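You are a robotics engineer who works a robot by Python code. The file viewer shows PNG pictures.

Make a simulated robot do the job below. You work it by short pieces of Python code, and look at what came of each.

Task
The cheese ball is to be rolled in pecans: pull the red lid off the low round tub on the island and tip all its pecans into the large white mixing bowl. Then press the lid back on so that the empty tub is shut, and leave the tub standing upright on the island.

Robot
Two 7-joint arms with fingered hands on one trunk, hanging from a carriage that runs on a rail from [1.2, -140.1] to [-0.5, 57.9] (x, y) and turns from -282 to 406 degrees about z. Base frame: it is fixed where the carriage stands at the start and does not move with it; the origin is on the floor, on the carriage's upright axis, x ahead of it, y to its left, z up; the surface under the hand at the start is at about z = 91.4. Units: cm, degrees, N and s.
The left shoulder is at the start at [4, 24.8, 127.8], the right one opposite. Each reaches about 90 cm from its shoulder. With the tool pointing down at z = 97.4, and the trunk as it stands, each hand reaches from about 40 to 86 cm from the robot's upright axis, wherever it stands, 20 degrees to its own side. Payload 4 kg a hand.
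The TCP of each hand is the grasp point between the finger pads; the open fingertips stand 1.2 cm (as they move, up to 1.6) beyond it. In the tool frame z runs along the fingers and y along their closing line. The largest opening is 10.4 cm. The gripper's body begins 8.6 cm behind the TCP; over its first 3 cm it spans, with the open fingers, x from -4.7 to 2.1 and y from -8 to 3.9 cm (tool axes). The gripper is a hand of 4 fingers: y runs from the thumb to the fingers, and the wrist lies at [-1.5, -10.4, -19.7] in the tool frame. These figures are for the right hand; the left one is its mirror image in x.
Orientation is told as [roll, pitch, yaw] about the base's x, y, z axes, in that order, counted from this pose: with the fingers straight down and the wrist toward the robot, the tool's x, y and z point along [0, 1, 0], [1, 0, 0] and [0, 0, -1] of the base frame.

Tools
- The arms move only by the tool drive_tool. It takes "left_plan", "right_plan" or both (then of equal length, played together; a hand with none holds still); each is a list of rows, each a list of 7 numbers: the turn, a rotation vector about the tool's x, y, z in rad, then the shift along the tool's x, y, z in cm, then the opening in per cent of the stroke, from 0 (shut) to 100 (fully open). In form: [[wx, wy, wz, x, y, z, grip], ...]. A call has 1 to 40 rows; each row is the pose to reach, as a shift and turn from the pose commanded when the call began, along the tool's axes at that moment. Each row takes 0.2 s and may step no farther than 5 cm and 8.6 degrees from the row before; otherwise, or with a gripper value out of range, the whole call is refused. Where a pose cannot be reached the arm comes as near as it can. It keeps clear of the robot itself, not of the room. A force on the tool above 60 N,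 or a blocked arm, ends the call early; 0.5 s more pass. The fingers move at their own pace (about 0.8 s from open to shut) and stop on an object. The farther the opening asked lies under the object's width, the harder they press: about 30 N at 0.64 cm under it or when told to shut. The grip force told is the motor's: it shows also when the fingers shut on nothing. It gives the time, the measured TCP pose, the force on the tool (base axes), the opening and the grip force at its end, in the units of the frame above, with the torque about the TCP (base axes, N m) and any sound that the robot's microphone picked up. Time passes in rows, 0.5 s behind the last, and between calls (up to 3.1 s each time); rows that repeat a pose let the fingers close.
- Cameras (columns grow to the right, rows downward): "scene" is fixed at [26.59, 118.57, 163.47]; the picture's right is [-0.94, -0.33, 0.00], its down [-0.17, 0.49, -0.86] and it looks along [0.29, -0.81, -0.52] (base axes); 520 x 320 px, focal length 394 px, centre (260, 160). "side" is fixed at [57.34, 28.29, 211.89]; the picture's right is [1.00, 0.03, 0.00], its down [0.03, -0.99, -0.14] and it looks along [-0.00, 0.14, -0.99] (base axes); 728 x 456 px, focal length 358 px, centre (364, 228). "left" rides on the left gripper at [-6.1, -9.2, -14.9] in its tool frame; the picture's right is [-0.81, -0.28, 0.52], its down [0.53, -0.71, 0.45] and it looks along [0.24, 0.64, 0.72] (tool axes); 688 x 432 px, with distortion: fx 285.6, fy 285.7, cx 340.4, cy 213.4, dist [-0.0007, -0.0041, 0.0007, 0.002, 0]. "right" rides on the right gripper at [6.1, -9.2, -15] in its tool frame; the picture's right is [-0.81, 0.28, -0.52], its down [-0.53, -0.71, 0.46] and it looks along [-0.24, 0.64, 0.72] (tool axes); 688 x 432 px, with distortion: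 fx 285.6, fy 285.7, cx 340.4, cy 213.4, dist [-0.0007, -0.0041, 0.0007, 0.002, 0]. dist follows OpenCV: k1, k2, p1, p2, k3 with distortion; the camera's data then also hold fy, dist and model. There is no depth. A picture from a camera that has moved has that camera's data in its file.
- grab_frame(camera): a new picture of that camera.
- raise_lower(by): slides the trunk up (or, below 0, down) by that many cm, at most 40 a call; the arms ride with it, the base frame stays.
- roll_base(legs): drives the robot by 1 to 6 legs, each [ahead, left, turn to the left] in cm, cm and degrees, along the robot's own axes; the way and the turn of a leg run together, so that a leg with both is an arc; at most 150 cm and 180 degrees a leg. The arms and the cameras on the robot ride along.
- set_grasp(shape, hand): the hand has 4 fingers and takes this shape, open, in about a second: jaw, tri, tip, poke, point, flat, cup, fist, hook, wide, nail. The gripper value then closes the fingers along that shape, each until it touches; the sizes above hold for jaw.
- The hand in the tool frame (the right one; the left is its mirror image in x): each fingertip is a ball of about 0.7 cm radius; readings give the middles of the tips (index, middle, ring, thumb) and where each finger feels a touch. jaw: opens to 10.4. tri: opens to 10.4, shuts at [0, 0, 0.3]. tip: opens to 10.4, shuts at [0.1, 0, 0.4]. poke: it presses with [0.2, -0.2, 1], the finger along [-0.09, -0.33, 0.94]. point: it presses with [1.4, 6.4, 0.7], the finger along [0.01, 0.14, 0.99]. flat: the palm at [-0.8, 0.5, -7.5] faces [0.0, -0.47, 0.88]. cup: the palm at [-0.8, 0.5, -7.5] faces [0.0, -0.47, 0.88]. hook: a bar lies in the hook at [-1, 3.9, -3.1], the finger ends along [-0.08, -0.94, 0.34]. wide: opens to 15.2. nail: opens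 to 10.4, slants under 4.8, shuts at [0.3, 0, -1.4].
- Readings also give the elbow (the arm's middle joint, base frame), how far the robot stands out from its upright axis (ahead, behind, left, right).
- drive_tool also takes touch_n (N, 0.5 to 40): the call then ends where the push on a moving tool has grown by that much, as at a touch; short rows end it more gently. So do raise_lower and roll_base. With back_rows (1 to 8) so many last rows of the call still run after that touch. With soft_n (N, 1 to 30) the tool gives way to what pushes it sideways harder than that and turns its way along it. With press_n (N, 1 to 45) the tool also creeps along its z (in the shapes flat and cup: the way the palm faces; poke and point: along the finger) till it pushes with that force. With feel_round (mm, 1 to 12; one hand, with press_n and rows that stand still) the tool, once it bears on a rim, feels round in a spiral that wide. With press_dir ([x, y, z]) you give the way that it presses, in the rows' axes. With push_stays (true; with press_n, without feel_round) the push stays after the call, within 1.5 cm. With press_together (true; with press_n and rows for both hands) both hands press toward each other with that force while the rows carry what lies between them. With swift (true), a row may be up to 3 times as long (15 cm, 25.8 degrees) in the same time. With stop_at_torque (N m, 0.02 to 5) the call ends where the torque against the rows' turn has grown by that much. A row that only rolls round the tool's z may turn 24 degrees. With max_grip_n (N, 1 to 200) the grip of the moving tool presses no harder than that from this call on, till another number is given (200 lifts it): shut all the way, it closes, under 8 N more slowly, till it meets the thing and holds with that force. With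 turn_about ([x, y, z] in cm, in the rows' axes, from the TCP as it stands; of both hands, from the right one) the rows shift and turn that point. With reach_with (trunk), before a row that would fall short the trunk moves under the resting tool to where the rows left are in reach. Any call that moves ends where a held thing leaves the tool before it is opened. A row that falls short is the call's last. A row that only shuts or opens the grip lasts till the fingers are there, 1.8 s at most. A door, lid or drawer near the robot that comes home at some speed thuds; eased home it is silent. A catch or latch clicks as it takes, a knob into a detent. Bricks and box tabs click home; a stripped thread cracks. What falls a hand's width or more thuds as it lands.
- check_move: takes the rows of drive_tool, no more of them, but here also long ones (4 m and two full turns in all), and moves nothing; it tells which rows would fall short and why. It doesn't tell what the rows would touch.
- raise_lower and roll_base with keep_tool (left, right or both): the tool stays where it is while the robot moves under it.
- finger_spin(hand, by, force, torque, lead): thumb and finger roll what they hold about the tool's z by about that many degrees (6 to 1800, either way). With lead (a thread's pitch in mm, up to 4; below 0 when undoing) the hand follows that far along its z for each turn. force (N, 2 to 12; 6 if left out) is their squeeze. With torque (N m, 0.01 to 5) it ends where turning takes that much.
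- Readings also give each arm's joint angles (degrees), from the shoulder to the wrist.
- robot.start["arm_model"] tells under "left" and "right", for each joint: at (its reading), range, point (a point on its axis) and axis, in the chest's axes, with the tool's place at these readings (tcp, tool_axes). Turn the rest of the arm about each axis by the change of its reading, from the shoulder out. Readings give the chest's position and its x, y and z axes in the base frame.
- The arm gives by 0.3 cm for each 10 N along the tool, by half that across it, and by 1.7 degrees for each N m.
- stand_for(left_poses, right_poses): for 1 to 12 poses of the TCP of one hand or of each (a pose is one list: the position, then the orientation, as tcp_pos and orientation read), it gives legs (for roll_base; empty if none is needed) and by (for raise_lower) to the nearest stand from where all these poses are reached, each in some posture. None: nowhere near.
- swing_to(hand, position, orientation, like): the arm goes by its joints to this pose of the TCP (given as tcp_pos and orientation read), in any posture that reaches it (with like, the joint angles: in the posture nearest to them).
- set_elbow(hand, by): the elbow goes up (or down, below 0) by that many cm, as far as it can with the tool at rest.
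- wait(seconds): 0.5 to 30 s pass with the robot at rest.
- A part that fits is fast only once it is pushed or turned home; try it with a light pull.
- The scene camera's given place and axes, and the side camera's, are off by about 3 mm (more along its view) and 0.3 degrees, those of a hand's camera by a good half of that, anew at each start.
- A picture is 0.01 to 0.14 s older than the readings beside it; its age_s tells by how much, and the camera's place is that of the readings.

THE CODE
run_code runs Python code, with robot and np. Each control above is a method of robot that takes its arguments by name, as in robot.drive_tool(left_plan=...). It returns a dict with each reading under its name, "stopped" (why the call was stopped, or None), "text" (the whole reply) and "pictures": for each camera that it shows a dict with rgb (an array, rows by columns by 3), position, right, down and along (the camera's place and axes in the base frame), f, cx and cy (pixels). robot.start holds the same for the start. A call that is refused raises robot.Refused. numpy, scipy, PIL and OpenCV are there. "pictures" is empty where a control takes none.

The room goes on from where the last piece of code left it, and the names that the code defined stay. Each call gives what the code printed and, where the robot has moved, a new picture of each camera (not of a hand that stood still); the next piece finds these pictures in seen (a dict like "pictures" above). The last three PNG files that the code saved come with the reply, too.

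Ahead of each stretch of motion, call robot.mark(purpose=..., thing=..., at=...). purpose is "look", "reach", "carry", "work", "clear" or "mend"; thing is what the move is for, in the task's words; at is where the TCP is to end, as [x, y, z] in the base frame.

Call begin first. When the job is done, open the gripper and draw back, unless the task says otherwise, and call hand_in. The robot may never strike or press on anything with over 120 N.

Request:
begin()

```text
The code runs in /workdir/runs/start0.
time_s: 0.0
left_tcp_pos: [33.34, 49.14, 135.02]
left_orientation: [0.0, 0.0, 0.0]
left_wrist_force: [0.4, 0.5, -0.6]
left_wrist_torque: [-0.03, 0.02, -0.01]
left_width: 10.36
left_gripper_force: 0.0
left_shape: jaw
left_fingertips: [[-0.62, 5.82, 0.33], [1.11, 5.89, 0.38], [2.79, 5.94, 0.0], [0.05, -5.88, 0.24]]
left_joint angles: [-15.7, 81.2, 72.6, 114.4, 93.2, -110.0, 17.0]
left_elbow: [4.28, 57.25, 125.46]
right_tcp_pos: [63.11, 2.47, 133.4]
right_orientation: [-0.1, -0.1, 0.0]
right_wrist_force: [-0.2, -0.7, 0.3]
right_wrist_torque: [0.03, 0.01, 0.05]
right_width: 10.36
right_gripper_force: 0.2
right_shape: jaw
right_fingertips: [[0.55, 5.81, 0.28], [-1.11, 5.85, 0.42], [-2.76, 5.99, 0.04], [-0.05, -5.91, 0.2]]
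right_joint angles: [108.6, 6.8, -75.2, 63.5, -111.9, 92.6, -126.1]
right_elbow: [34.59, -25.76, 138.94]
trunk travel left (down, up): [-40.0, 36.3]
robot x, y, heading: [0.09, -0.11, -0.1]
stands out: [70.8, 9.4, 63.6, 33.5]
chest position: [-0.04, 0.02, 127.85]
chest axes: [[1.0, 0.0, 0.0], [0.0, 1.0, 0.0], [0.0, 0.0, 1.0]]
at 0 s; pictures: scene, right, left, side
```

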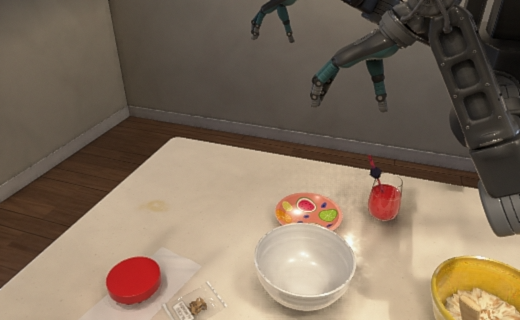

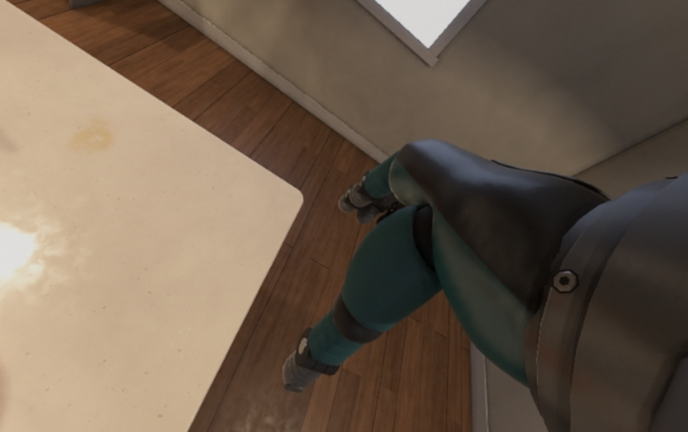

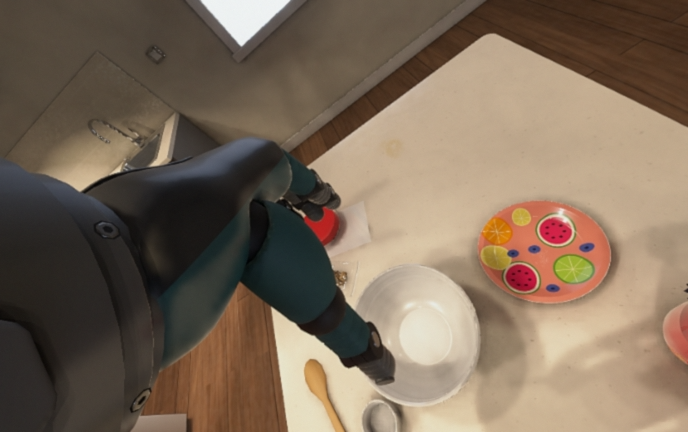

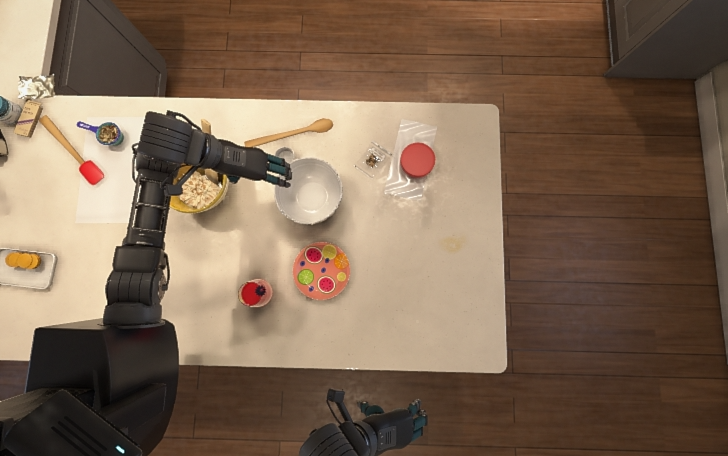

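```python
from PIL import Image
import cv2
S=robot.start
print(S.keys())
print(S['arm_model'])
P=S['pictures']
for k,v in P.items():
    print(k,{a:b for a,b in v.items() if a!='rgb'})
def crop(pic,x0,y0,x1,y1,s,name):
    im=Image.fromarray(pic['rgb'][y0:y1,x0:x1]).resize(((x1-x0)*s,(y1-y0)*s),Image.BICUBIC); im.save(name)
crop(P['side'],260,100,460,240,6,'a.png')
crop(P['scene'],70,200,380,320,4,'b.png')
crop(P['left'],270,170,500,432,4,'c.png')
```

```text
dict_keys(['stopped', 'text', 'time_s', 'left_tcp_pos', 'left_orientation', 'left_wrist_force', 'left_wrist_torque', 'left_width', 'left_gripper_force', 'left_shape', 'left_fingertips', 'left_joint angles', 'left_elbow', 'right_tcp_pos', 'right_orientation', 'right_wrist_force', 'right_wrist_torque', 'right_width', 'right_gripper_force', 'right_shape', 'right_fingertips', 'right_joint angles', 'right_elbow', 'trunk travel left (down, up)', 'robot x, y, heading', 'stands out', 'chest position', 'chest axes', 'pictures', 'arm_model'])
{'left': {'at': [-15.66, 81.19, 72.58, 114.4, 93.25, -110.04, 16.98], 'range': [[-66.0, 170.0], [-23.0, 147.0], [-147.0, 147.0], [2.0, 144.0], [-164.0, 164.0], [-115.0, 115.0], [-172.0, 172.0]], 'point': [[4.0, 17.65, 0.0], [4.0, 24.83, 0.0], [3.6, 34.45, -1.43], [4.33, 57.34, -2.24], [10.65, 57.2, 7.56], [22.87, 50.62, 27.02], [26.18, 50.62, 22.63]], 'axis': [[0.0, -1.0, 0.0], [0.9629, 0.0, -0.2698], [0.0413, -0.9882, 0.1474], [0.8389, -0.0458, -0.5423], [-0.5113, 0.2751, -0.8142], [-0.2338, -0.9562, -0.1763], [-0.6017, -0.0002, 0.7987]], 'slides': [False, False, False, False, False, False, False], 'tcp': [33.31, 49.13, 7.29], 'tool_axes': [[0.0006, 1.0, 0.0007], [1.0, -0.0006, -0.0002], [-0.0002, 0.0007, -1.0]]}, 'right': {'at': [108.62, 6.78, -75.24, 63.55, -111.85, 92.58, -126.1], 'range':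 [[-66.0, 170.0], [-23.0, 147.0], [-147.0, 147.0], [2.0, 144.0], [-164.0, 164.0], [-115.0, 115.0], [-172.0, 172.0]], 'point': [[4.0, -17.65, 0.0], [4.0, -24.83, 0.0], [13.16, -25.98, 3.09], [34.62, -25.71, 11.14], [42.16, -18.27, 16.02], [52.75, 1.03, 25.35], [56.06, 1.03, 20.95]], 'axis': [[0.0, -1.0, 0.0], [0.3192, 0.0, -0.9477], [0.9411, -0.1181, 0.317], [-0.3372, -0.2531, 0.9068], [0.4432, 0.8071, 0.3901], [-0.6454, 0.5893, -0.486], [0.6016, 0.0, -0.7988]], 'slides': [False, False, False, False, False, False, False], 'tcp': [63.19, 2.53, 5.62], 'tool_axes': [[0.0001, 1.0, 0.0001], [1.0, -0.0001, -0.0003], [-0.0003, 0.0001, -1.0]]}}
scene {'position': array([ 26.59, 118.57, 163.47]), 'right': array([-0.9425, -0.3342,  0.    ]), 'down': array([-0.1724,  0.4862, -0.8567]), 'along': array([ 0.2863, -0.8074, -0.5159]), 'f': 393.5, 'cx': 260.0, 'cy': 160.0, 'age_s': 0.026}
right {'position': array([ 54.22,   8.73, 148.34]), 'right': array([ 0.2741, -0.8108,  0.5171]), 'down': array([-0.7138, -0.5318, -0.4557]), 'along': array([ 0.6445, -0.2442, -0.7246]), 'f': 285.6, 'cx': 340.4, 'cy': 213.4, 'fy': 285.7, 'dist': array([-0.0007, -0.0041,  0.0007,  0.002 ,  0.    ]), 'model': 'radial', 'age_s': 0.032}
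left {'position': array([ 24.13,  42.83, 150.1 ]), 'right': array([-0.2767, -0.81  , -0.5171]), 'down': array([-0.7128,  0.5339, -0.4548]), 'along': array([ 0.6445,  0.2428, -0.725 ]), 'f': 285.6, 'cx': 340.4, 'cy': 213.4, 'fy': 285.7, 'dist': array([-0.0007, -0.0041,  0.0007,  0.002 ,  0.    ]), 'model': 'radial', 'age_s': 0.037}
side {'position': array([ 57.34,  28.29, 211.89]), 'right': array([0.9995, 0.0325, 0.    ]), 'down': array([ 0.0322, -0.989 , -0.1444]), 'along': array([-0.0047,  0.1443, -0.9895]), 'f': 357.8, 'cx': 364.0, 'cy': 228.0, 'age_s': 0.054}
at 0 s; pictures: a.png, b.png, c.png
```

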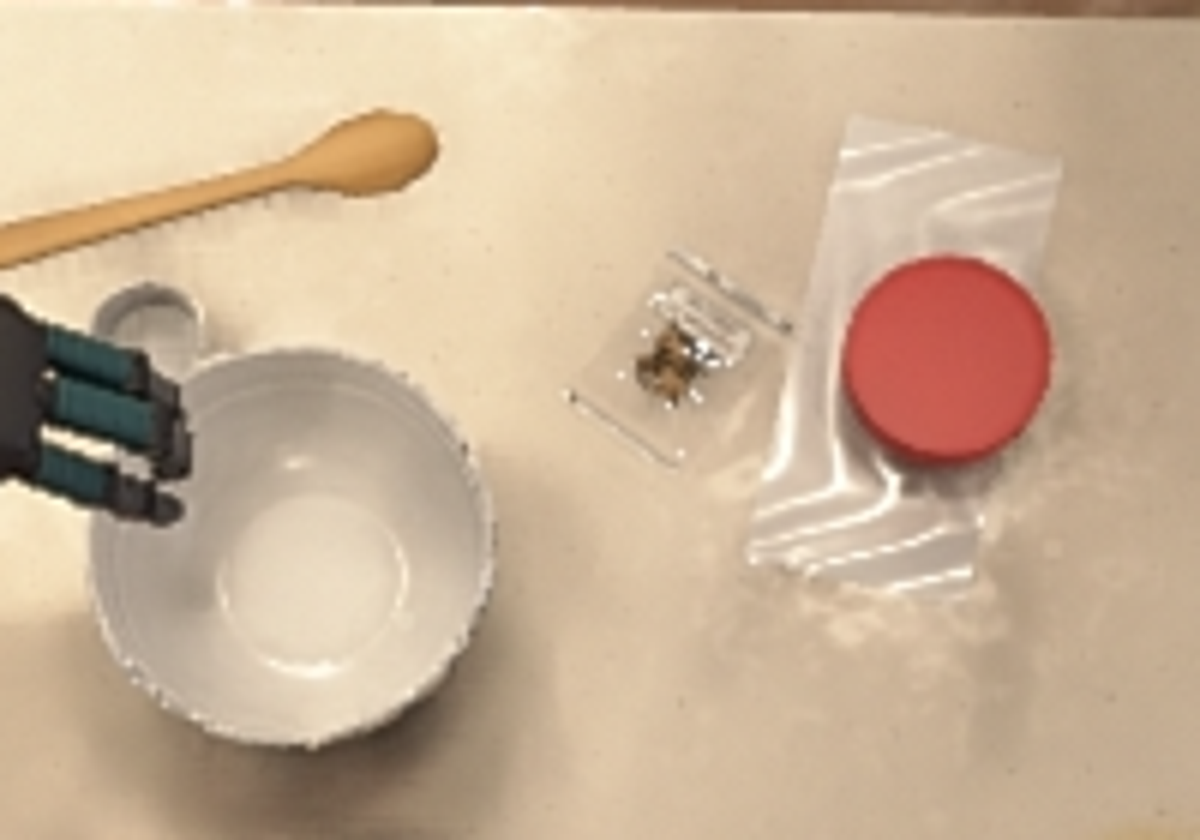

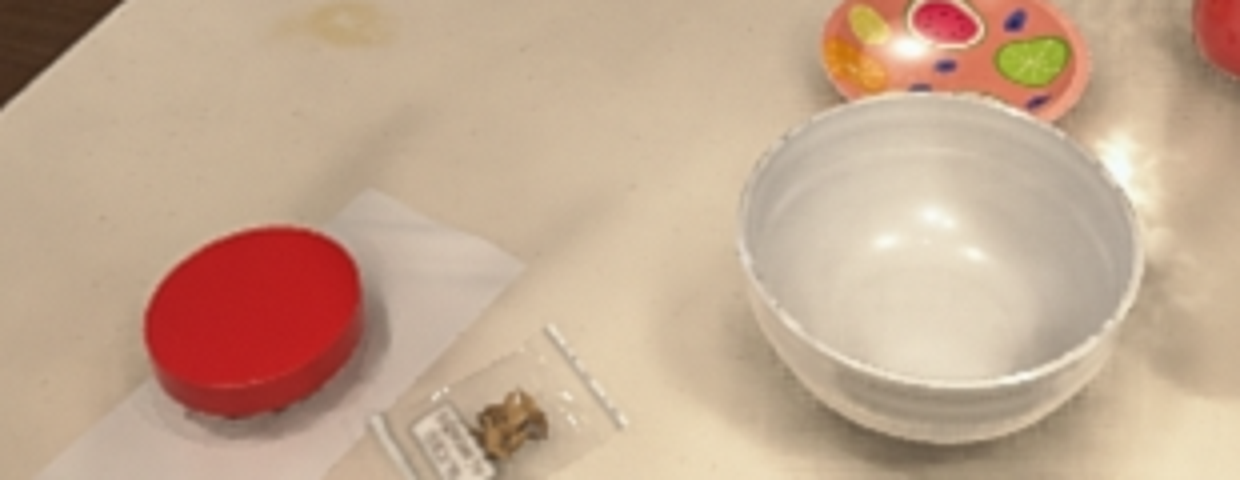

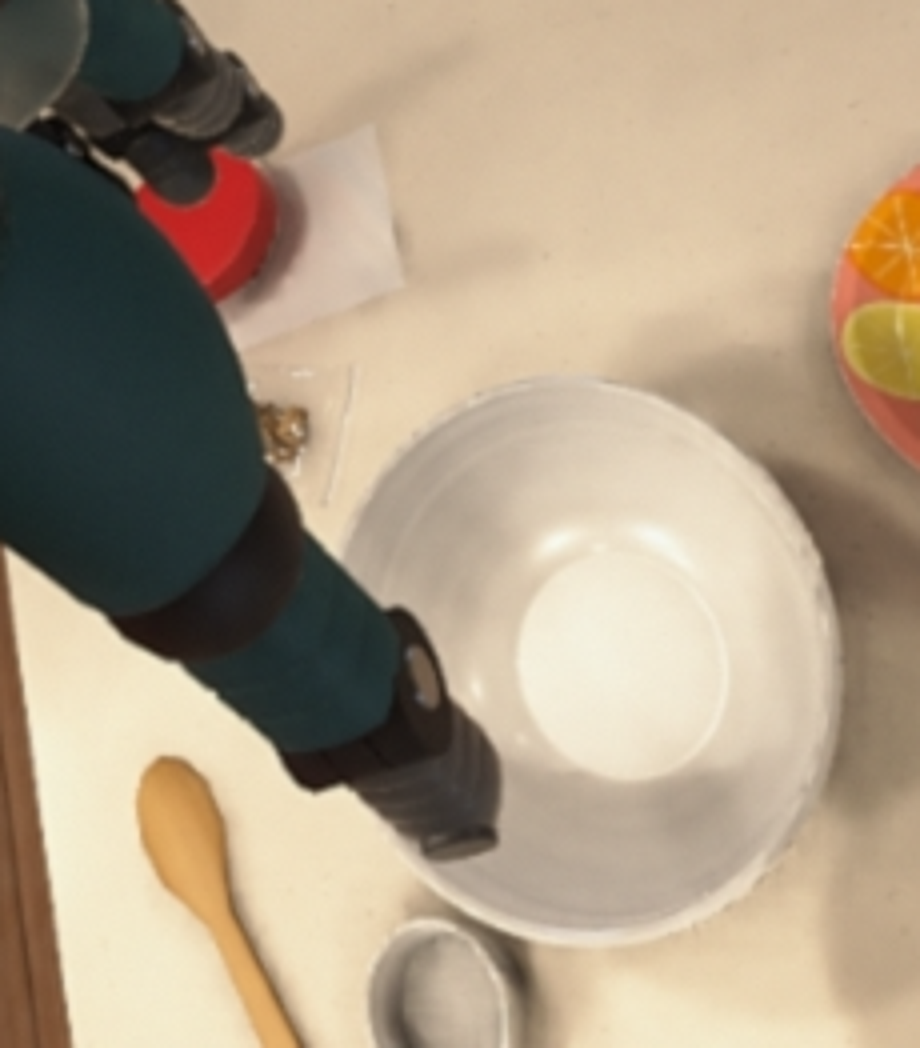

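```python
from scipy.optimize import least_squares
from scipy.spatial.transform import Rotation as Rot
def ray(pic,u,v):
    x=(u-pic['cx'])/pic['f']; y=(v-pic['cy'])/pic.get('fy',pic['f'])
    if 'dist' in pic:
        K=np.array([[pic['f'],0,pic['cx']],[0,pic['fy'],pic['cy']],[0,0,1]])
        x,y=cv2.undistortPoints(np.array([[[u,v]]],float),K,np.array(pic['dist']))[0,0]
    d=pic['along']+x*pic['right']+y*pic['down']
    return np.array(pic['position']),d/np.linalg.norm(d)
def onz(pic,u,v,z):
    o,d=ray(pic,u,v); return o+d*(z-o[2])/d[2]
def proj(pic,X):
    X=np.atleast_2d(X)-pic['position']
    x=X@pic['right']/(X@pic['along']); y=X@pic['down']/(X@pic['along'])
    if 'dist' in pic:
        k1,k2,p1,p2,k3=pic['dist']; r2=x*x+y*y; c=1+k1*r2+k2*r2*r2
        x,y=x*c+2*p1*x*y+p2*(r2+2*x*x), y*c+p1*(r2+2*y*y)+2*p2*x*y
    return np.c_[pic['cx']+pic['f']*x,pic['cy']+pic.get('fy',pic['f'])*y]
def tri(obs):
    A=np.zeros((3,3));b=np.zeros(3)
    for pic,u,v in obs:
        o,d=ray(pic,u,v); M=np.eye(3)-np.outer(d,d); A+=M;b+=M@o
    X=np.linalg.solve(A,b)
    return X,[np.round(proj(p,X)[0]-[u,v],1) for p,u,v in obs]
def redmask(pic,box):
    im=pic['rgb'].astype(float); x0,y0,x1,y1=box
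    r=(im[...,0]-im[...,1])/(im[...,0]+im[...,1]+1)
    m=np.zeros(r.shape); m[y0:y1,x0:x1]=r[y0:y1,x0:x1]
    return m
def contour(pic,box,thr,s=6):
    m=redmask(pic,box); x0,y0,x1,y1=box
    mm=cv2.resize(m[y0:y1,x0:x1],None,fx=s,fy=s,interpolation=cv2.INTER_LINEAR)
    cs,_=cv2.findContours((mm>thr).astype(np.uint8),cv2.RETR_EXTERNAL,cv2.CHAIN_APPROX_NONE)
    c=max(cs,key=cv2.contourArea)[:,0,:].astype(float)
    return (c+0.5)/s+[x0,y0]   # pixel-edge coordinates
for k,box in [('side',(390,135,445,185)),('scene',(95,248,170,312))]:
    m=redmask(P[k],box); print(k,np.round(m[(box[1]+box[3])//2,box[0]:box[2]],2))
cS=contour(P['side'],(390,135,445,185),0.25); cC=contour(P['scene'],(95,248,170,312),0.33)
th=np.linspace(0,2*np.pi,120,endpoint=False)
def circ(c,r,z): return np.c_[c[0]+r*np.cos(th),c[1]+r*np.sin(th),np.full(len(th),z)]
def hullres(pic,pts3,c):
    h=cv2.convexHull(proj(pic,pts3).astype(np.float32))
    return np.array([cv2.pointPolygonTest(h,(float(p[0]),float(p[1])),True) for p in c])
def res(p):
    pts=np.r_[circ(p[:2],p[2],p[3]),circ(p[:2],p[2],p[4])]
    return np.r_[hullres(P['side'],pts,cS[::6]),hullres(P['scene'],pts,cC[::6])]
f=least_squares(res,[74,67,5.5,97,95],diff_step=1e-4,loss='soft_l1',f_scale=0.5)
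print(f.x,np.std(f.fun))
crop(P['scene'],90,245,180,320,12,'a.png')
crop(P['side'],390,130,450,190,14,'b.png')
print('bag corner',tri([(P['side'],260+750/6,100+560/6),(P['scene'],70+523/4,200+267/4),(P['left'],270+403/4,170+287/4)]))
print('bag corner',tri([(P['side'],260+972/6,100+598/6),(P['scene'],70+370/4,200+188/4),(P['left'],270+374/4,170+125/4)]))
print('table corner',onz(P['side'],506,372,91.4),onz(P['side'],499,104,91.4),onz(P['side'],0,360,91.4),onz(P['side'],0,95,91.4))
```

```text
side [0.06 0.05 0.05 0.05 0.05 0.05 0.05 0.05 0.05 0.08 0.25 0.36 0.38 0.38
 0.37 0.37 0.38 0.38 0.38 0.37 0.37 0.38 0.38 0.38 0.37 0.38 0.38 0.38
 0.38 0.38 0.38 0.37 0.38 0.38 0.38 0.38 0.38 0.38 0.39 0.38 0.39 0.39
 0.41 0.42 0.36 0.18 0.1  0.08 0.07 0.07 0.07 0.07 0.07 0.07 0.07]
scene [0.06 0.06 0.06 0.06 0.06 0.07 0.06 0.06 0.07 0.09 0.16 0.38 0.65 0.68
 0.69 0.69 0.71 0.71 0.71 0.71 0.7  0.71 0.7  0.71 0.71 0.71 0.71 0.71
 0.71 0.72 0.7  0.71 0.71 0.71 0.72 0.72 0.71 0.72 0.72 0.72 0.72 0.72
 0.72 0.72 0.72 0.72 0.72 0.72 0.73 0.72 0.71 0.71 0.72 0.72 0.72 0.72
 0.72 0.73 0.71 0.71 0.7  0.63 0.56 0.45 0.36 0.27 0.18 0.12 0.09 0.08
 0.07 0.06 0.05 0.05 0.05]
[74.2872175  69.29512856  5.73551278 95.6243964  93.14650239] 0.29650921558242543
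bag corner (array([63.50713479, 58.07348874, 90.86494346]), [array([-0.4,  0.7]), array([0. , 0.6]), array([-1. , -0.5])])
bag corner (array([76.03193251, 55.61493554, 91.20768069]), [array([-1.2,  2.2]), array([-0.8,  0.6]), array([-2.4, -0.1])])
table corner [103.91252086   0.59079465  91.4       ] [103.67312629  92.32934485  91.4       ] [-59.32166807  -1.01594254  91.4       ] [-75.72457993  89.94508801  91.4       ]
at 0 s; pictures: a.png, b.png
```

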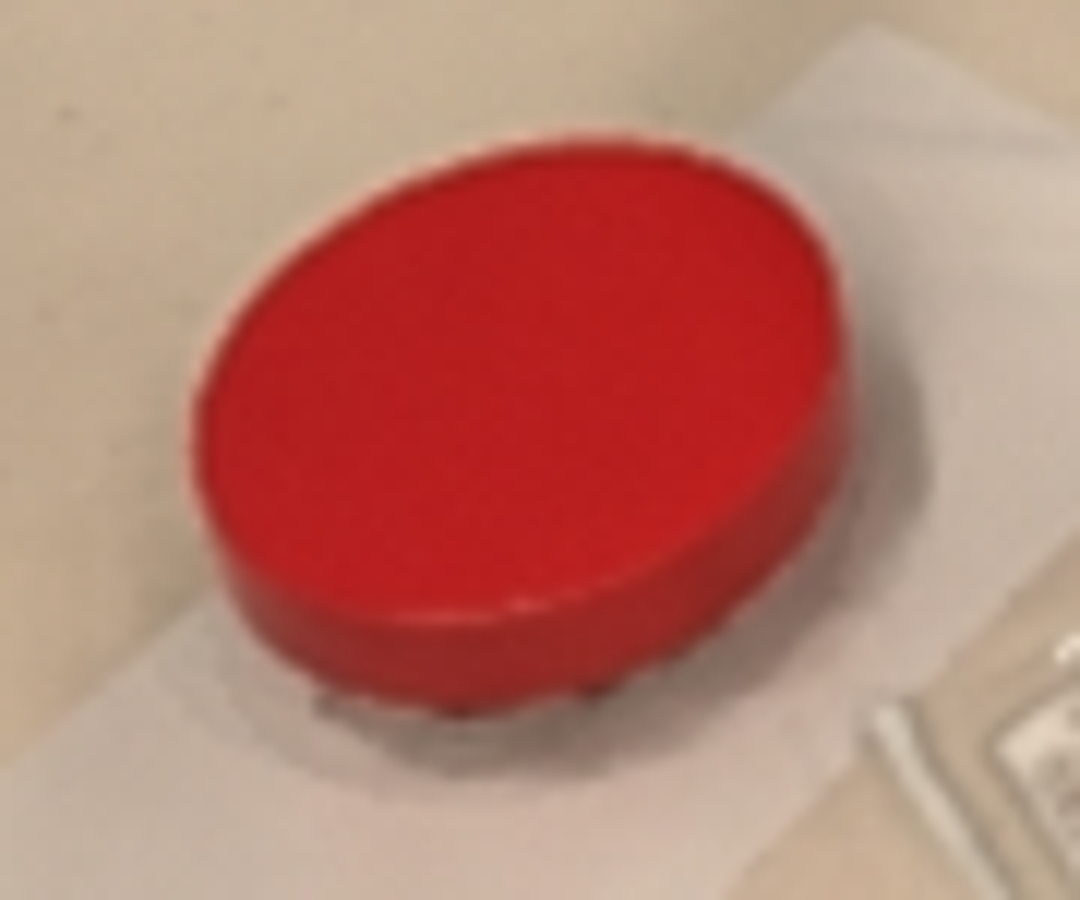

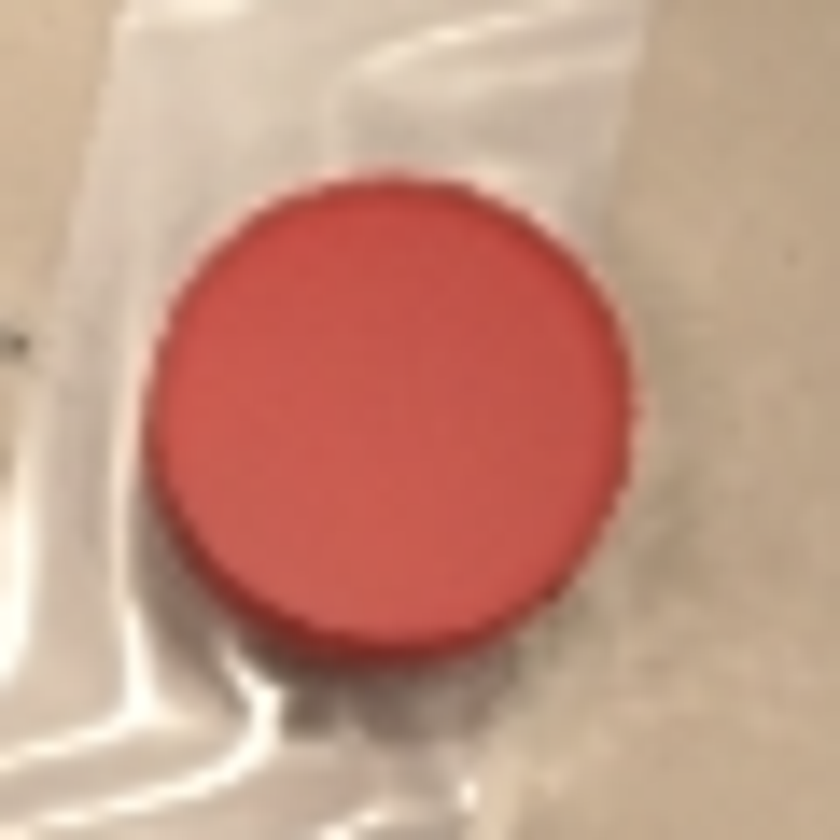

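```python
def overlay(pic,box,s,curves,name,gain=None):
    x0,y0,x1,y1=box
    im=np.array(Image.fromarray(pic['rgb'][y0:y1,x0:x1]).resize(((x1-x0)*s,(y1-y0)*s),Image.BICUBIC)).copy()
    if gain: im=np.clip((im.astype(float)-gain[0])*gain[1],0,255).astype(np.uint8)
    for pts,col in curves:
        q=(proj(pic,pts)-[x0,y0])*s
        for p in q: cv2.circle(im,(int(p[0]),int(p[1])),1,col,-1)
    Image.fromarray(im).save(name); return im
# average a few frames for less grain
fr=[robot.grab_frame(camera='scene') for i in range(6)]
print(fr[0].keys())
def pic_of(r,k):
    return r['pictures'][k] if 'pictures' in r else r
def avg(k,n=6):
    fr=[pic_of(robot.grab_frame(camera=k),k) for i in range(n)]
    p=dict(fr[0]); p['rgb']=np.mean([f['rgb'].astype(float) for f in fr],0).round().astype(np.uint8); return p
sc=avg('scene'); sd=avg('side'); lf=avg('left')
c=[74.29,69.3]
overlay(sc,(90,260,180,320),12,[],'a.png',gain=(90,2.2))
overlay(sc,(90,260,180,320),12,[(circ(c,5.4,91.1),(0,255,0)),(circ(c,4.6,91.1),(0,0,255)),(circ(c,5.73,95.62),(255,255,0)),(circ(c,5.73,93.15),(0,255,255))],'b.png',gain=(90,2.2))
overlay(lf,(295,190,375,260),12,[(circ(c,5.4,91.1),(0,255,0)),(circ(c,4.6,91.1),(0,0,255)),(circ(c,5.73,95.62),(255,255,0)),(circ(c,5.73,93.15),(0,255,255))],'c.png',gain=(60,1.6))
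```

```text
dict_keys(['stopped', 'text', 'taken', 'pictures'])
at 0 s; pictures: a.png, b.png, c.png
```

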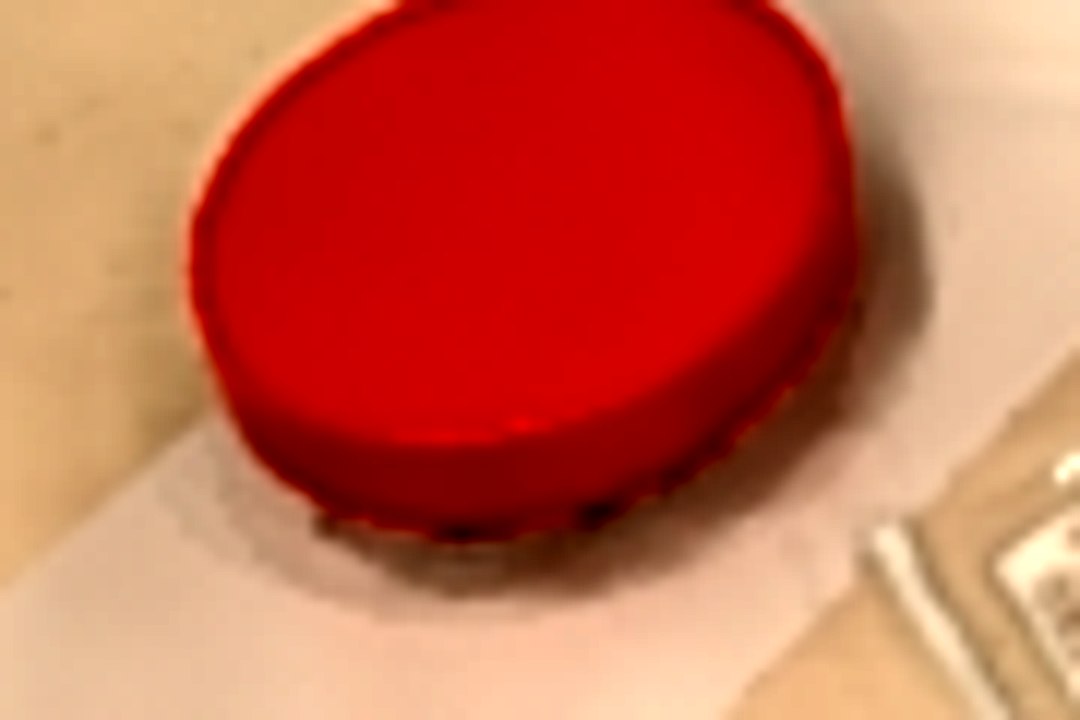

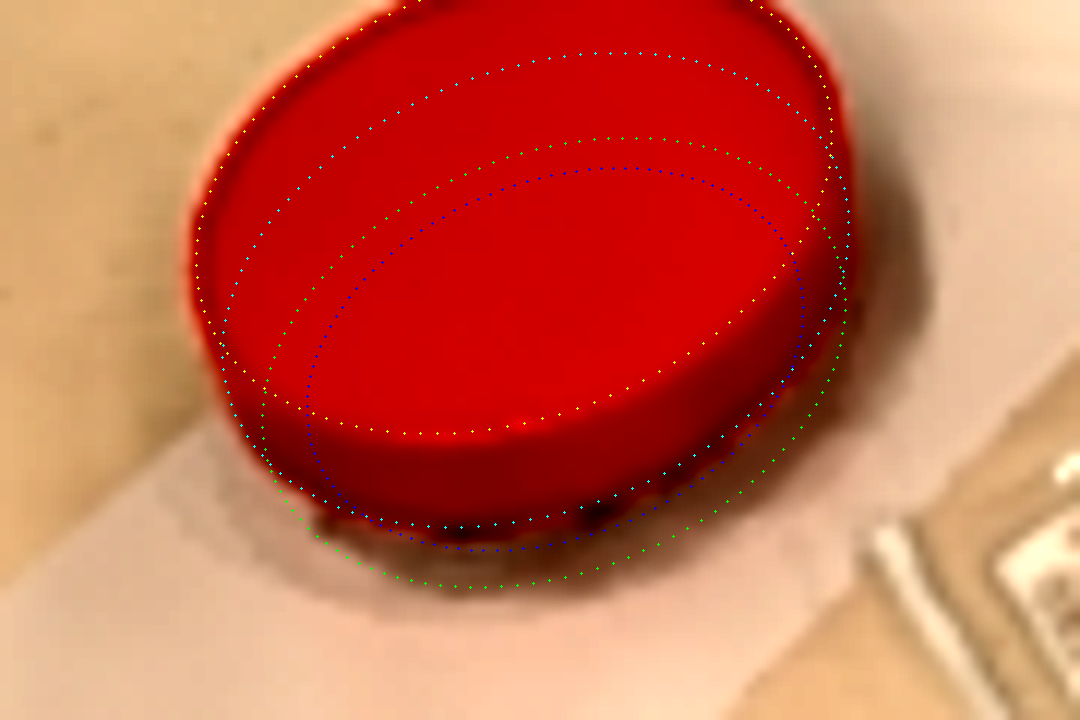

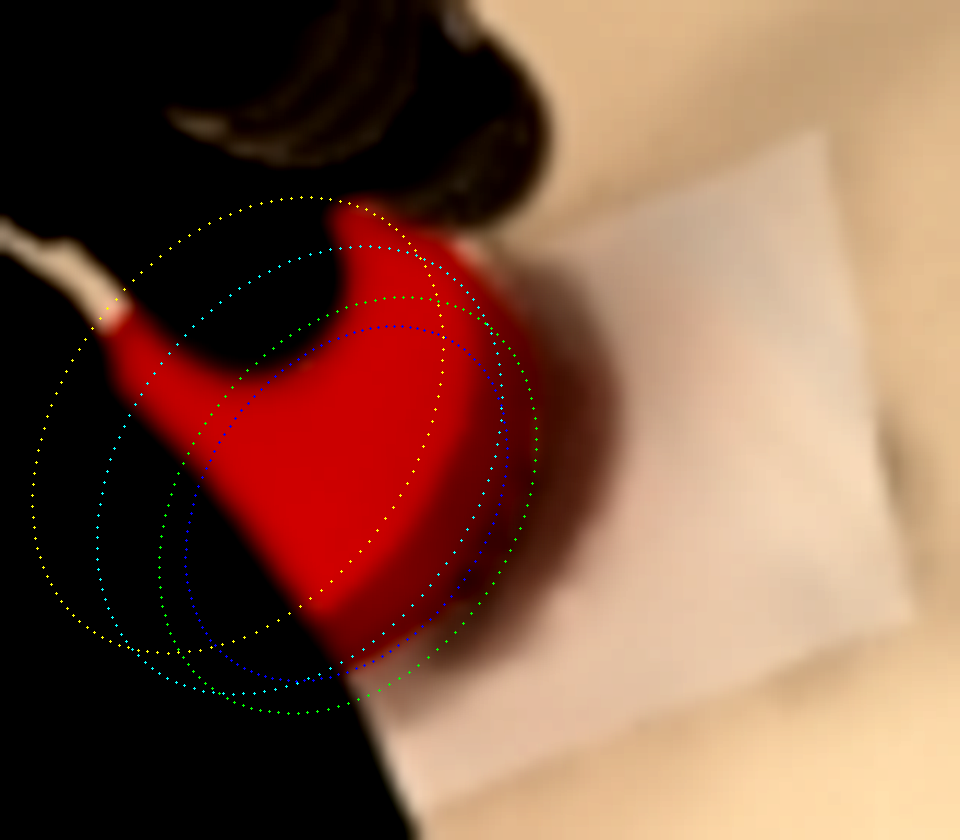

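```python
# bowl rim fit
ptsS=[(260+x/6,100+y/6) for x,y in [(300,346),(400,374),(470,450),(496,545),(465,650),(390,722),(305,748),(200,722),(120,655),(90,560)]]
ptsC=[(70+x/4,200+y/4) for x,y in [(740,235),(790,135),(930,93),(1060,130),(1143,245),(1090,340),(950,388),(820,345)]]
ptsL=[(270+x/4,170+y/4) for x,y in [(560,375),(720,430),(820,570),(842,700),(770,870),(590,946),(450,900),(345,550),(420,430)]]
def cd(pic,c3,pts):
    h=proj(pic,c3).astype(np.float32).reshape(-1,1,2)
    return np.array([cv2.pointPolygonTest(h,(float(p[0]),float(p[1])),True) for p in pts])
f=least_squares(lambda p:np.r_[cd(P['side'],circ(p[:2],p[2],p[3]),ptsS),cd(P['scene'],circ(p[:2],p[2],p[3]),ptsC),cd(P['left'],circ(p[:2],p[2],p[3]),ptsL)],[40,56,10,102],diff_step=1e-4)
print('bowl',f.x,np.std(f.fun)); BOWL=f.x
print('skewer top',tri([(P['scene'],371,158),(P['side'],262,280)]))
print('glass rim',tri([(P['scene'],386,180),(P['side'],254,293)]))
print('plate',tri([(P['scene'],309,211),(P['side'],322,271)]))
AM=S['arm_model']
def fk(h,q,full=False):
    m=AM[h]; T=np.eye(4); pts=[];axs=[]
    for i in range(7):
        a=np.array(m['axis'][i]);a=a/np.linalg.norm(a);p=np.array(m['point'][i])
        pts.append(T[:3,:3]@p+T[:3,3]); axs.append(T[:3,:3]@a)
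        R=Rot.from_rotvec(a*np.radians(q[i]-m['at'][i])).as_matrix()
        A=np.eye(4);A[:3,:3]=R;A[:3,3]=p-R@p; T=T@A
    R0_=Rot.from_matrix(np.array(m['tool_axes']).T).as_matrix()
    p=T[:3,:3]@np.array(m['tcp'])+T[:3,3]; R=T[:3,:3]@R0_
    return (p,R,np.array(pts),np.array(axs)) if full else (p,R)
R0=np.array([[0,1,0],[1,0,0],[0,0,-1.]]).T
def ori2R(o): return Rot.from_euler('xyz',o,degrees=True).as_matrix()@R0
def R2ori(R): return Rot.from_matrix(R@R0.T).as_euler('xyz',degrees=True)
def Rz(a): return Rot.from_euler('z',a,degrees=True).as_matrix()
def Rx(a): return Rot.from_euler('x',a,degrees=True).as_matrix()
def Ry(a): return Rot.from_euler('y',a,degrees=True).as_matrix()
def tochest(st,p,R):
    C=Rz(st[3]); return C.T@(np.array(p)-np.array(st[:3])),C.T@R
def ik(h,p,R,q0,it=60):
    q=np.array(q0,float); rg=np.array(AM[h]['range'])
    for k in range(it):
        pp,RR,pts,axs=fk(h,q,True)
        e=np.r_[p-pp,20*Rot.from_matrix(R@RR.T).as_rotvec()]
        if np.linalg.norm(e)<0.02: break
        J=np.r_[np.cross(axs,pp-pts).T,20*axs.T]
        e=e*min(1,8/np.linalg.norm(e))
        w=np.ones(7)
        for _ in range(3):
            Jw=J*w; dq=w*(Jw.T@np.linalg.solve(Jw@Jw.T+0.5*np.eye(6),e)); qn=q+np.degrees(dq)
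            bad=(qn<rg[:,0]+2)|(qn>rg[:,1]-2)
            if not (bad&(w>0)).any(): break
            w[bad]=0
        q=np.clip(qn,rg[:,0]+2,rg[:,1]-2)
    pp,RR,pts,axs=fk(h,q,True)
    return q,np.linalg.norm(np.r_[p-pp,20*Rot.from_matrix(R@RR.T).as_rotvec()]),pts
def sols(h,st,p,R,n=40):
    pc,Rc=tochest(st,p,R); rg=np.array(AM[h]['range']); out=[]
    rs=np.random.RandomState(0)
    for i in range(n):
        q,e,pts=ik(h,pc,Rc,rs.uniform(rg[:,0]*.8,rg[:,1]*.8),80)
        if e<0.1: out.append((q,Rz(st[3])@pts[3]+st[:3],np.min(np.minimum(q-rg[:,0],rg[:,1]-q))))
    return sorted(out,key=lambda o:-o[2])
np.set_printoptions(precision=2,suppress=True,linewidth=160)
st=np.array([-0.4,52,148,0.])
for nm,h,p,R in [('R below','right',[56,48,136],Rz(20)@Rx(-180)@R0),('R 90','right',[41,50,112],Rz(20)@Rx(90)@R0),('R 135','right',[41,53,108],Rz(20)@Rx(45)@R0),('L top','left',[56,48,139],Rz(-30)@R0)]:
    print(nm,R[:,2])
    for o in sols(h,st,p,R,24)[:8]: print('  ',o[0].round(),o[1].round(),round(o[2]))
crop(P['scene'],240,0,400,120,7,'a.png')
```

```text
bowl [ 38.4029166   55.61265384  11.00418243 100.66108346] 1.127175383997325
skewer top (array([ 28.92218369,  27.39450734, 111.81414154]), [array([-0.8,  0.1]), array([-0.7,  0.1])])
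glass rim (array([ 24.31632715,  23.39087231, 103.48803588]), [array([-1.3,  0.2]), array([-1.2,  0.2])])
plate (array([43.20206127, 30.77423432, 93.36709969]), [array([-0.8,  0.1]), array([-0.7,  0.2])])
R below [ 0. -0.  1.]
   [  35.   18.  -65.   80. -120.  -66.  -36.] [ 23.  20. 123.] 41
   [  34.   18.  -62.   80. -122.  -65.  -35.] [ 22.  20. 122.] 41
   [  27.   13.  -51.   80. -135.  -59.  -29.] [ 20.  22. 120.] 29
   [  26.   13.  -50.   80. -135.  -58.  -29.] [ 20.  22. 120.] 29
   [ 32.  16. -59.  80.  55.  63. 147.] [ 22.  20. 122.] 25
   [ 26.  12. -50.  80.  44.  58. 151.] [ 19.  23. 120.] 21
   [  20.    7.  -40.   80. -149.  -54.  -22.] [ 17.  25. 118.] 15
   [  9. -18.  -9.  80. 158. -52.  10.] [ 11.  38. 118.] 5
R 90 [-0.34  0.94 -0.  ]
   [ 47.  48. -96.  94.  29.  36. 111.] [ 21.   5. 131.] 50
   [  0.  27. -27.  94. 122. -47. -11.] [  7.  14. 118.] 42
   [ -5.  15. -14.  94. 106. -58.  -5.] [  4.  20. 116.] 38
   [  6.  35. -39.  94. 137. -40. -19.] [  9.  10. 121.] 27
   [  54.   47. -106.   93. -142.  -39.  -75.] [ 23.   5. 133.] 22
   [ -7.  -2.   1.  94.  89. -74.  -3.] [  3.  28. 115.] 21
   [  44.   48.  -92.   93. -156.  -35.  -66.] [ 20.   5. 131.] 8
   [  78.   36. -140.   94.   69.   54.   89.] [ 30.  10. 140.] 7
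R 135 [-0.24  0.66 -0.71]
   [  25.   43.  -60.  111. -128.   31. -133.] [ 16.   7. 125.] 33
   [  64.   46. -106.  111.   18.  -14.  105.] [ 25.   6. 137.] 33
   [  3.  26. -33. 111.  51. -49.  26.] [  8.  14. 118.] 33
   [ -4.  13. -21. 111.  47. -60.  15.] [  4.  21. 116.] 33
   [ 12.  36. -45. 111.  53. -40.  36.] [ 12.  10. 121.] 33
   [  7.  31. -38. 111.  52. -45.  31.] [ 10.  12. 120.] 33
   [ -5.   8. -18. 111.  45. -63.  11.] [  4.  23. 116.] 31
   [   8.   32.  -39.  111. -128.   44. -149.] [ 10.  12. 120.] 23
L top [ 0.  0. -1.]
   [ 120.   20. -110.   94.  -89.   53. -133.] [ 31.  85. 163.] 37
   [ 124.   19. -114.   94.  -85.   49. -133.] [ 31.  85. 165.] 33
   [  84.   19.  -67.   94. -119.   83. -140.] [ 35.  85. 146.] 32
   [ 75.  14. -55.  94.  52. -91.  34.] [ 35.  82. 141.] 24
   [  69.   10.  -48.   94. -135.   96. -150.] [ 35.  80. 138.] 19
   [  64.    5.  -41.   94.   38. -100.   25.] [ 34.  78. 136.] 15
   [  52.  -16.  -21.   94.    9. -110.    3.] [ 30.  67. 131.] 5
   [  50.  -19.  -19.   94.    5. -110.    0.] [ 29.  65. 131.] 4
at 0 s; pictures: a.png
```

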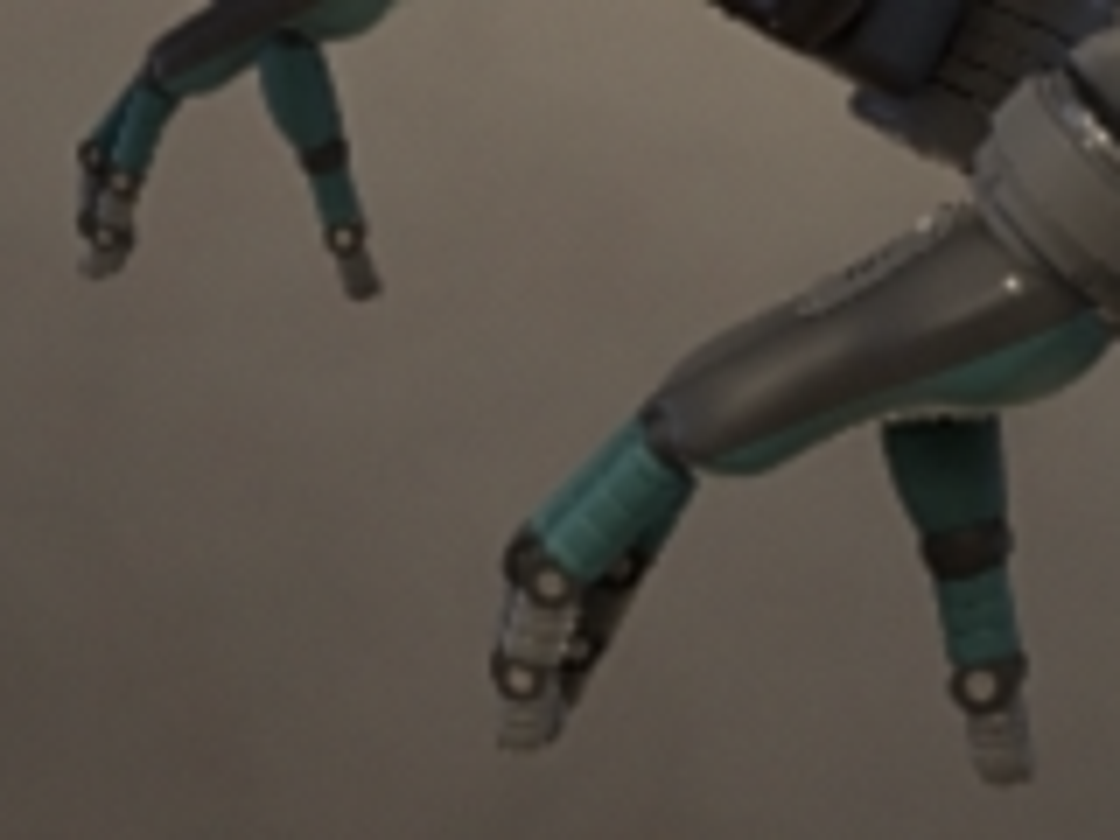

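```python
import time,itertools
def margin(h,q):
    rg=np.array(AM[h]['range']); return np.minimum(q-rg[:,0],rg[:,1]-q)
def simpath(h,st,poses,q0):
    q=np.array(q0,float); out=[]
    for p,R in poses:
        pc,Rc=tochest(st,p,R); q,e,pts=ik(h,pc,Rc,q,30)
        out.append((q.copy(),e,Rz(st[3])@pts[3]+st[:3],Rz(st[3])@pts[5]+st[:3]))
    return out
def below(yaw): return Rz(yaw)@Rx(180)@R0
B=np.array([39.,56.])
def pourposes(H,yaw,tipdir,n=16,amax=140):
    d=np.array([np.cos(np.radians(tipdir)),np.sin(np.radians(tipdir)),0]); ax=np.cross([0,0,1],d)
    out=[]
    P0=np.r_[B-d[:2]*7,114]
    for t in np.linspace(0,1,n):
        a=amax*t
        R=Rot.from_rotvec(ax*np.radians(a)).as_matrix()@below(yaw)
        s=min(1,a/85); s=s*s*(3-2*s)
        p=(1-s)*np.array(H)+s*P0
        if a>85: p=p+np.r_[d[:2]*5,-3]*(a-85)/55
        out.append((p,R))
    return out
st=np.array([-0.5,57,148,30.])
H=[45,70,138]
t0=time.time()
for yaw in (-60,-30,0,30):
    ss=sols('left',st,H,below(yaw),14)
    for br in (-1,1):
        c=[o for o in ss if np.sign(o[0][5])==br and o[1][2]>119]
        if not c: continue
        o=c[0]
        print('yaw',yaw,'q0',o[0].round(),o[1].round())
        for rel in (-135,-90,-45,0,45,90,135,180):
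            r=simpath('left',st,pourposes(H,yaw,yaw+rel),o[0])
            Q=np.array([x[0] for x in r]); e=max(x[1] for x in r)
            if e<0.2: print('    rel',rel,'marg',round(min(margin('left',q).min() for q in Q)),'maxstep',round(np.abs(np.diff(Q,axis=0)).max()),'min|j6|',round(np.abs(Q[:,5]).min()),'qend',Q[-1].round(),'elbz',round(min(x[2][2] for x in r)),'wrz',round(min(x[3][2] for x in r)))
print(time.time()-t0)
r=robot.check_move(right_plan=[[0,0,0,10,0,0,100],[0,0,0,10,0,30,100]]); print(r)
print(robot.stand_for(right_poses=[[74.3,69.3,95,0,0,30]]))
```

```text
yaw -60 q0 [  51.   13.  -86.   78. -141.  -68.   24.] [ 10.  97. 128.]
    rel -45 marg 3 maxstep 48 min|j6| 2 qend [ 112.  -14. -137.  100. -113.   17.  -36.] elbz 128 wrz 115
    rel 0 marg 8 maxstep 17 min|j6| 1 qend [ 105.  -15. -125.   95.  -76.   49.   11.] elbz 128 wrz 118
    rel 45 marg 5 maxstep 28 min|j6| 10 qend [  12.  -13.  -50.  100. -155.  101.   51.] elbz 115 wrz 116
    rel 90 marg 17 maxstep 16 min|j6| 41 qend [ -4.  -6. -62. 110. -15. -62. -44.] elbz 115 wrz 110
yaw -60 q0 [  28.    5.  -55.   78.   -0.   61. -134.] [  5.  89. 120.]
    rel -45 marg 21 maxstep 21 min|j6| 23 qend [  97.   -2. -124.  100. -114.   33.  -53.] elbz 120 wrz 115
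    rel 0 marg 4 maxstep 92 min|j6| 1 qend [  90.   -7. -113.   95.   87.  -64. -168.] elbz 120 wrz 118
    rel 45 marg 21 maxstep 13 min|j6| 4 qend [  33.   -0.  -67.  100.   48.  -88. -111.] elbz 118 wrz 116
    rel 90 marg 2 maxstep 62 min|j6| 2 qend [-26. -21. -50. 110. -20. -54. -72.] elbz 115 wrz 110
yaw -30 q0 [  41.   12.  -79.   85. -130.  -59.  -12.] [  7.  95. 124.]
    rel -90 marg 2 maxstep 10 min|j6| 13 qend [  94.   -0. -132.   88. -161.  -13.  -58.] elbz 124 wrz 108
    rel -45 marg 15 maxstep 13 min|j6| 5 qend [  61.    8.  -96.  107. -146.   77.  -37.] elbz 124 wrz 115
    rel 45 marg 3 maxstep 15 min|j6| 34 qend [  -2.  -20.  -51.  103.    0.  -94. -109.] elbz 116 wrz 116
yaw -30 q0 [ 41.  12. -79.  85.  50.  59. 168.] [  7.  95. 124.]
    rel -90 marg 3 maxstep 10 min|j6| 13 qend [  89.    4. -126.   88.  -14.   13.  149.] elbz 124 wrz 108
    rel -45 marg 4 maxstep 13 min|j6| 5 qend [ 62.   7. -97. 107.  35. -77. 144.] elbz 124 wrz 115
yaw 0 q0 [  32.    5.  -72.   84. -123.  -62.  -46.] [  6.  89. 121.]
    rel -90 marg 5 maxstep 11 min|j6| 0 qend [  69.   18. -107.  107. -157.   32.  -74.] elbz 121 wrz 108
    rel -45 marg 5 maxstep 34 min|j6| 16 qend [  82.   -8. -114.  105.   50.  -81. -167.] elbz 117 wrz 115
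    rel 0 marg 7 maxstep 56 min|j6| 38 qend [  53.   -9.  -87.   92.   51.  -98. -113.] elbz 116 wrz 118
    rel 45 marg 3 maxstep 14 min|j6| 58 qend [  3. -20. -60.  98. -11. -89. -71.] elbz 116 wrz 116
yaw 0 q0 [ 28.   4. -68.  84.  52.  59. 137.] [  5.  88. 120.]
    rel -90 marg 27 maxstep 10 min|j6| 0 qend [  74.   16. -112.  107.   19.  -30.  115.] elbz 120 wrz 108
    rel -45 marg 3 maxstep 22 min|j6| 7 qend [-10. -20. -55. 105. -38. -91. 111.] elbz 116 wrz 115
yaw 30 q0 [  30.   -5.  -70.   75. -119.  -76.  -72.] [  8.  84. 121.]
    rel -135 marg 2 maxstep 10 min|j6| 30 qend [  81.    7. -124.   82. -161.  -30.  -99.] elbz 121 wrz 101
    rel -45 marg 2 maxstep 39 min|j6| 52 qend [  52.  -12.  -95.   94.   29. -112. -161.] elbz 116 wrz 115
    rel 0 marg 2 maxstep 19 min|j6| 69 qend [  28.  -21.  -69.   84.   17. -111. -104.] elbz 117 wrz 118
yaw 30 q0 [ 20. -10. -58.  75.  46.  69. 114.] [  5.  80. 119.]
    rel -135 marg 13 maxstep 10 min|j6| 30 qend [  67.   13. -105.   82.  -23.   30.  109.] elbz 119 wrz 101
    rel -90 marg 11 maxstep 14 min|j6| 3 qend [-20. -12. -45. 114. -18. -55.  47.] elbz 116 wrz 108
    rel -45 marg 2 maxstep 31 min|j6| 14 qend [  3. -21. -66.  94. 144. 109. -27.] elbz 116 wrz 115
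21.939478158950806
{'stopped': None, 'text': 'every row is in reach\nright fingertips at the last pose, as now bent (base frame): [[69.0, 13.1, 103.1], [69.1, 11.4, 103.0], [69.1, 9.7, 103.4], [57.3, 12.5, 103.2]]', 'every row is in reach': '', 'right fingertips at the last pose, as now bent (base frame)': [[69.0, 13.1, 103.1], [69.1, 11.4, 103.0], [69.1, 9.7, 103.4], [57.3, 12.5, 103.2]], 'pictures': {}}
{'stopped': None, 'text': 'legs: [[-0.37, 45.0, 0.0], [0.0, 0.0, 60.0]]\nby: 0.0', 'legs': [[-0.37, 45.0, 0.0], [0.0, 0.0, 60.0]], 'by': 0.0, 'pictures': {}}
at 0 s; pictures: scene, side
```

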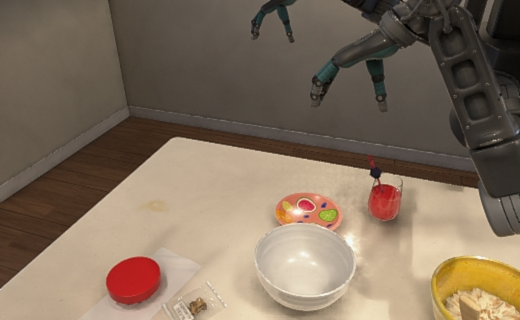

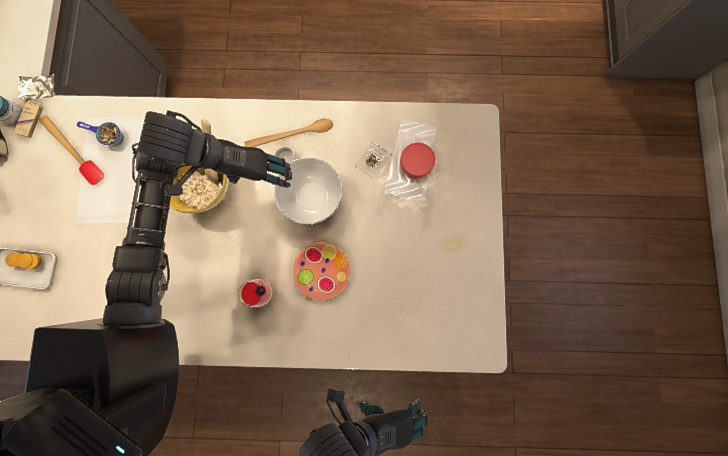

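```python
last=S
def keep(r):
    global last
    last=r; return r
def show(r,hands=('left','right')):
    print('stopped:',r['stopped'],'t',r.get('time_s'))
    for k,v in r.items():
        if k in('pictures','text','stopped','time_s','arm_model'): continue
        if k.startswith('left') and 'left' not in hands: continue
        if k.startswith('right') and 'right' not in hands: continue
        print('  ',k,':',v)
def pose(h,r=None):
    r=r or last; return np.array(r[h+'_tcp_pos']),ori2R(r[h+'_orientation'])
robot.mark(purpose='reach',thing='red lid of the tub',at=[74.3,69.3,95.0])
r=keep(robot.raise_lower(by=19)); print(r['stopped'],r['chest position'])
w=Rz(30).T@np.array([-0.49,57.0,0])
r=keep(robot.roll_base(legs=[[0,0,30],[float(w[0]),float(w[1]),0]])); show(r)
r=keep(robot.set_grasp(shape='wide',hand='right')); show(r,('right',))
```

```text
None [0.05, 0.07, 146.79]
stopped: None t 7.5
   left_tcp_pos : [5.25, 116.71, 154.16]
   left_orientation : [0.0, 0.0, 28.5]
   left_wrist_force : [-0.2, 0.5, 0.3]
   left_wrist_torque : [-0.01, -0.01, 0.04]
   left_width : 10.36
   left_gripper_force : 0.1
   left_shape : jaw
   left_fingertips : [[-0.62, 5.82, 0.33], [1.11, 5.89, 0.38], [2.79, 5.94, 0.0], [0.05, -5.88, 0.24]]
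   left_joint angles : [-15.6, 81.2, 72.5, 114.3, 93.3, -110.1, 17.0]
   left_elbow : [-24.06, 109.9, 144.36]
   right_tcp_pos : [53.8, 90.07, 152.41]
   right_orientation : [0.0, 0.0, 28.6]
   right_wrist_force : [0.2, 0.2, 0.3]
   right_wrist_torque : [-0.02, 0.05, -0.01]
   right_width : 10.36
   right_gripper_force : 0.0
   right_shape : jaw
   right_fingertips : [[0.55, 5.81, 0.28], [-1.11, 5.85, 0.42], [-2.76, 5.99, 0.04], [-0.05, -5.91, 0.2]]
   right_joint angles : [108.6, 6.8, -75.1, 63.6, -111.9, 92.7, -126.1]
   right_elbow : [42.13, 51.34, 157.89]
   trunk travel left (down, up) : [-59.0, 17.3]
   robot x, y, heading : [-0.39, 57.52, 28.7]
   stands out : [70.8, 9.4, 63.7, 33.4]
   chest position : [-0.45, 57.65, 146.78]
   chest axes : [[0.8778, 0.479, 0.0007], [-0.479, 0.8778, 0.0007], [-0.0003, -0.001, 1.0]]
stopped: None t 8.4
   right_tcp_pos : [53.77, 90.0, 152.42]
   right_orientation : [0.0, 0.0, 28.6]
   right_wrist_force : [0.1, 0.2, 1.0]
   right_wrist_torque : [0.01, 0.02, 0.02]
   right_width : 15.0
   right_gripper_force : 0.1
   right_shape : wide
   right_fingertips : [[0.66, 8.2, -1.45], [-1.1, 8.21, -1.27], [-2.77, 8.22, -1.56], [-0.04, -8.31, -1.34]]
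   right_joint angles : [108.6, 6.8, -75.1, 63.6, -111.9, 92.7, -126.1]
   right_elbow : [42.13, 51.34, 157.89]
   trunk travel left (down, up) : [-59.0, 17.3]
   robot x, y, heading : [-0.44, 57.55, 28.7]
   stands out : [72.8, 9.4, 63.6, 33.5]
   chest position : [-0.55, 57.5, 146.8]
   chest axes : [[0.8778, 0.479, 0.0], [-0.479, 0.8778, 0.0], [0.0, 0.0, 1.0]]
at 8 s; pictures: scene, right, left, side
```

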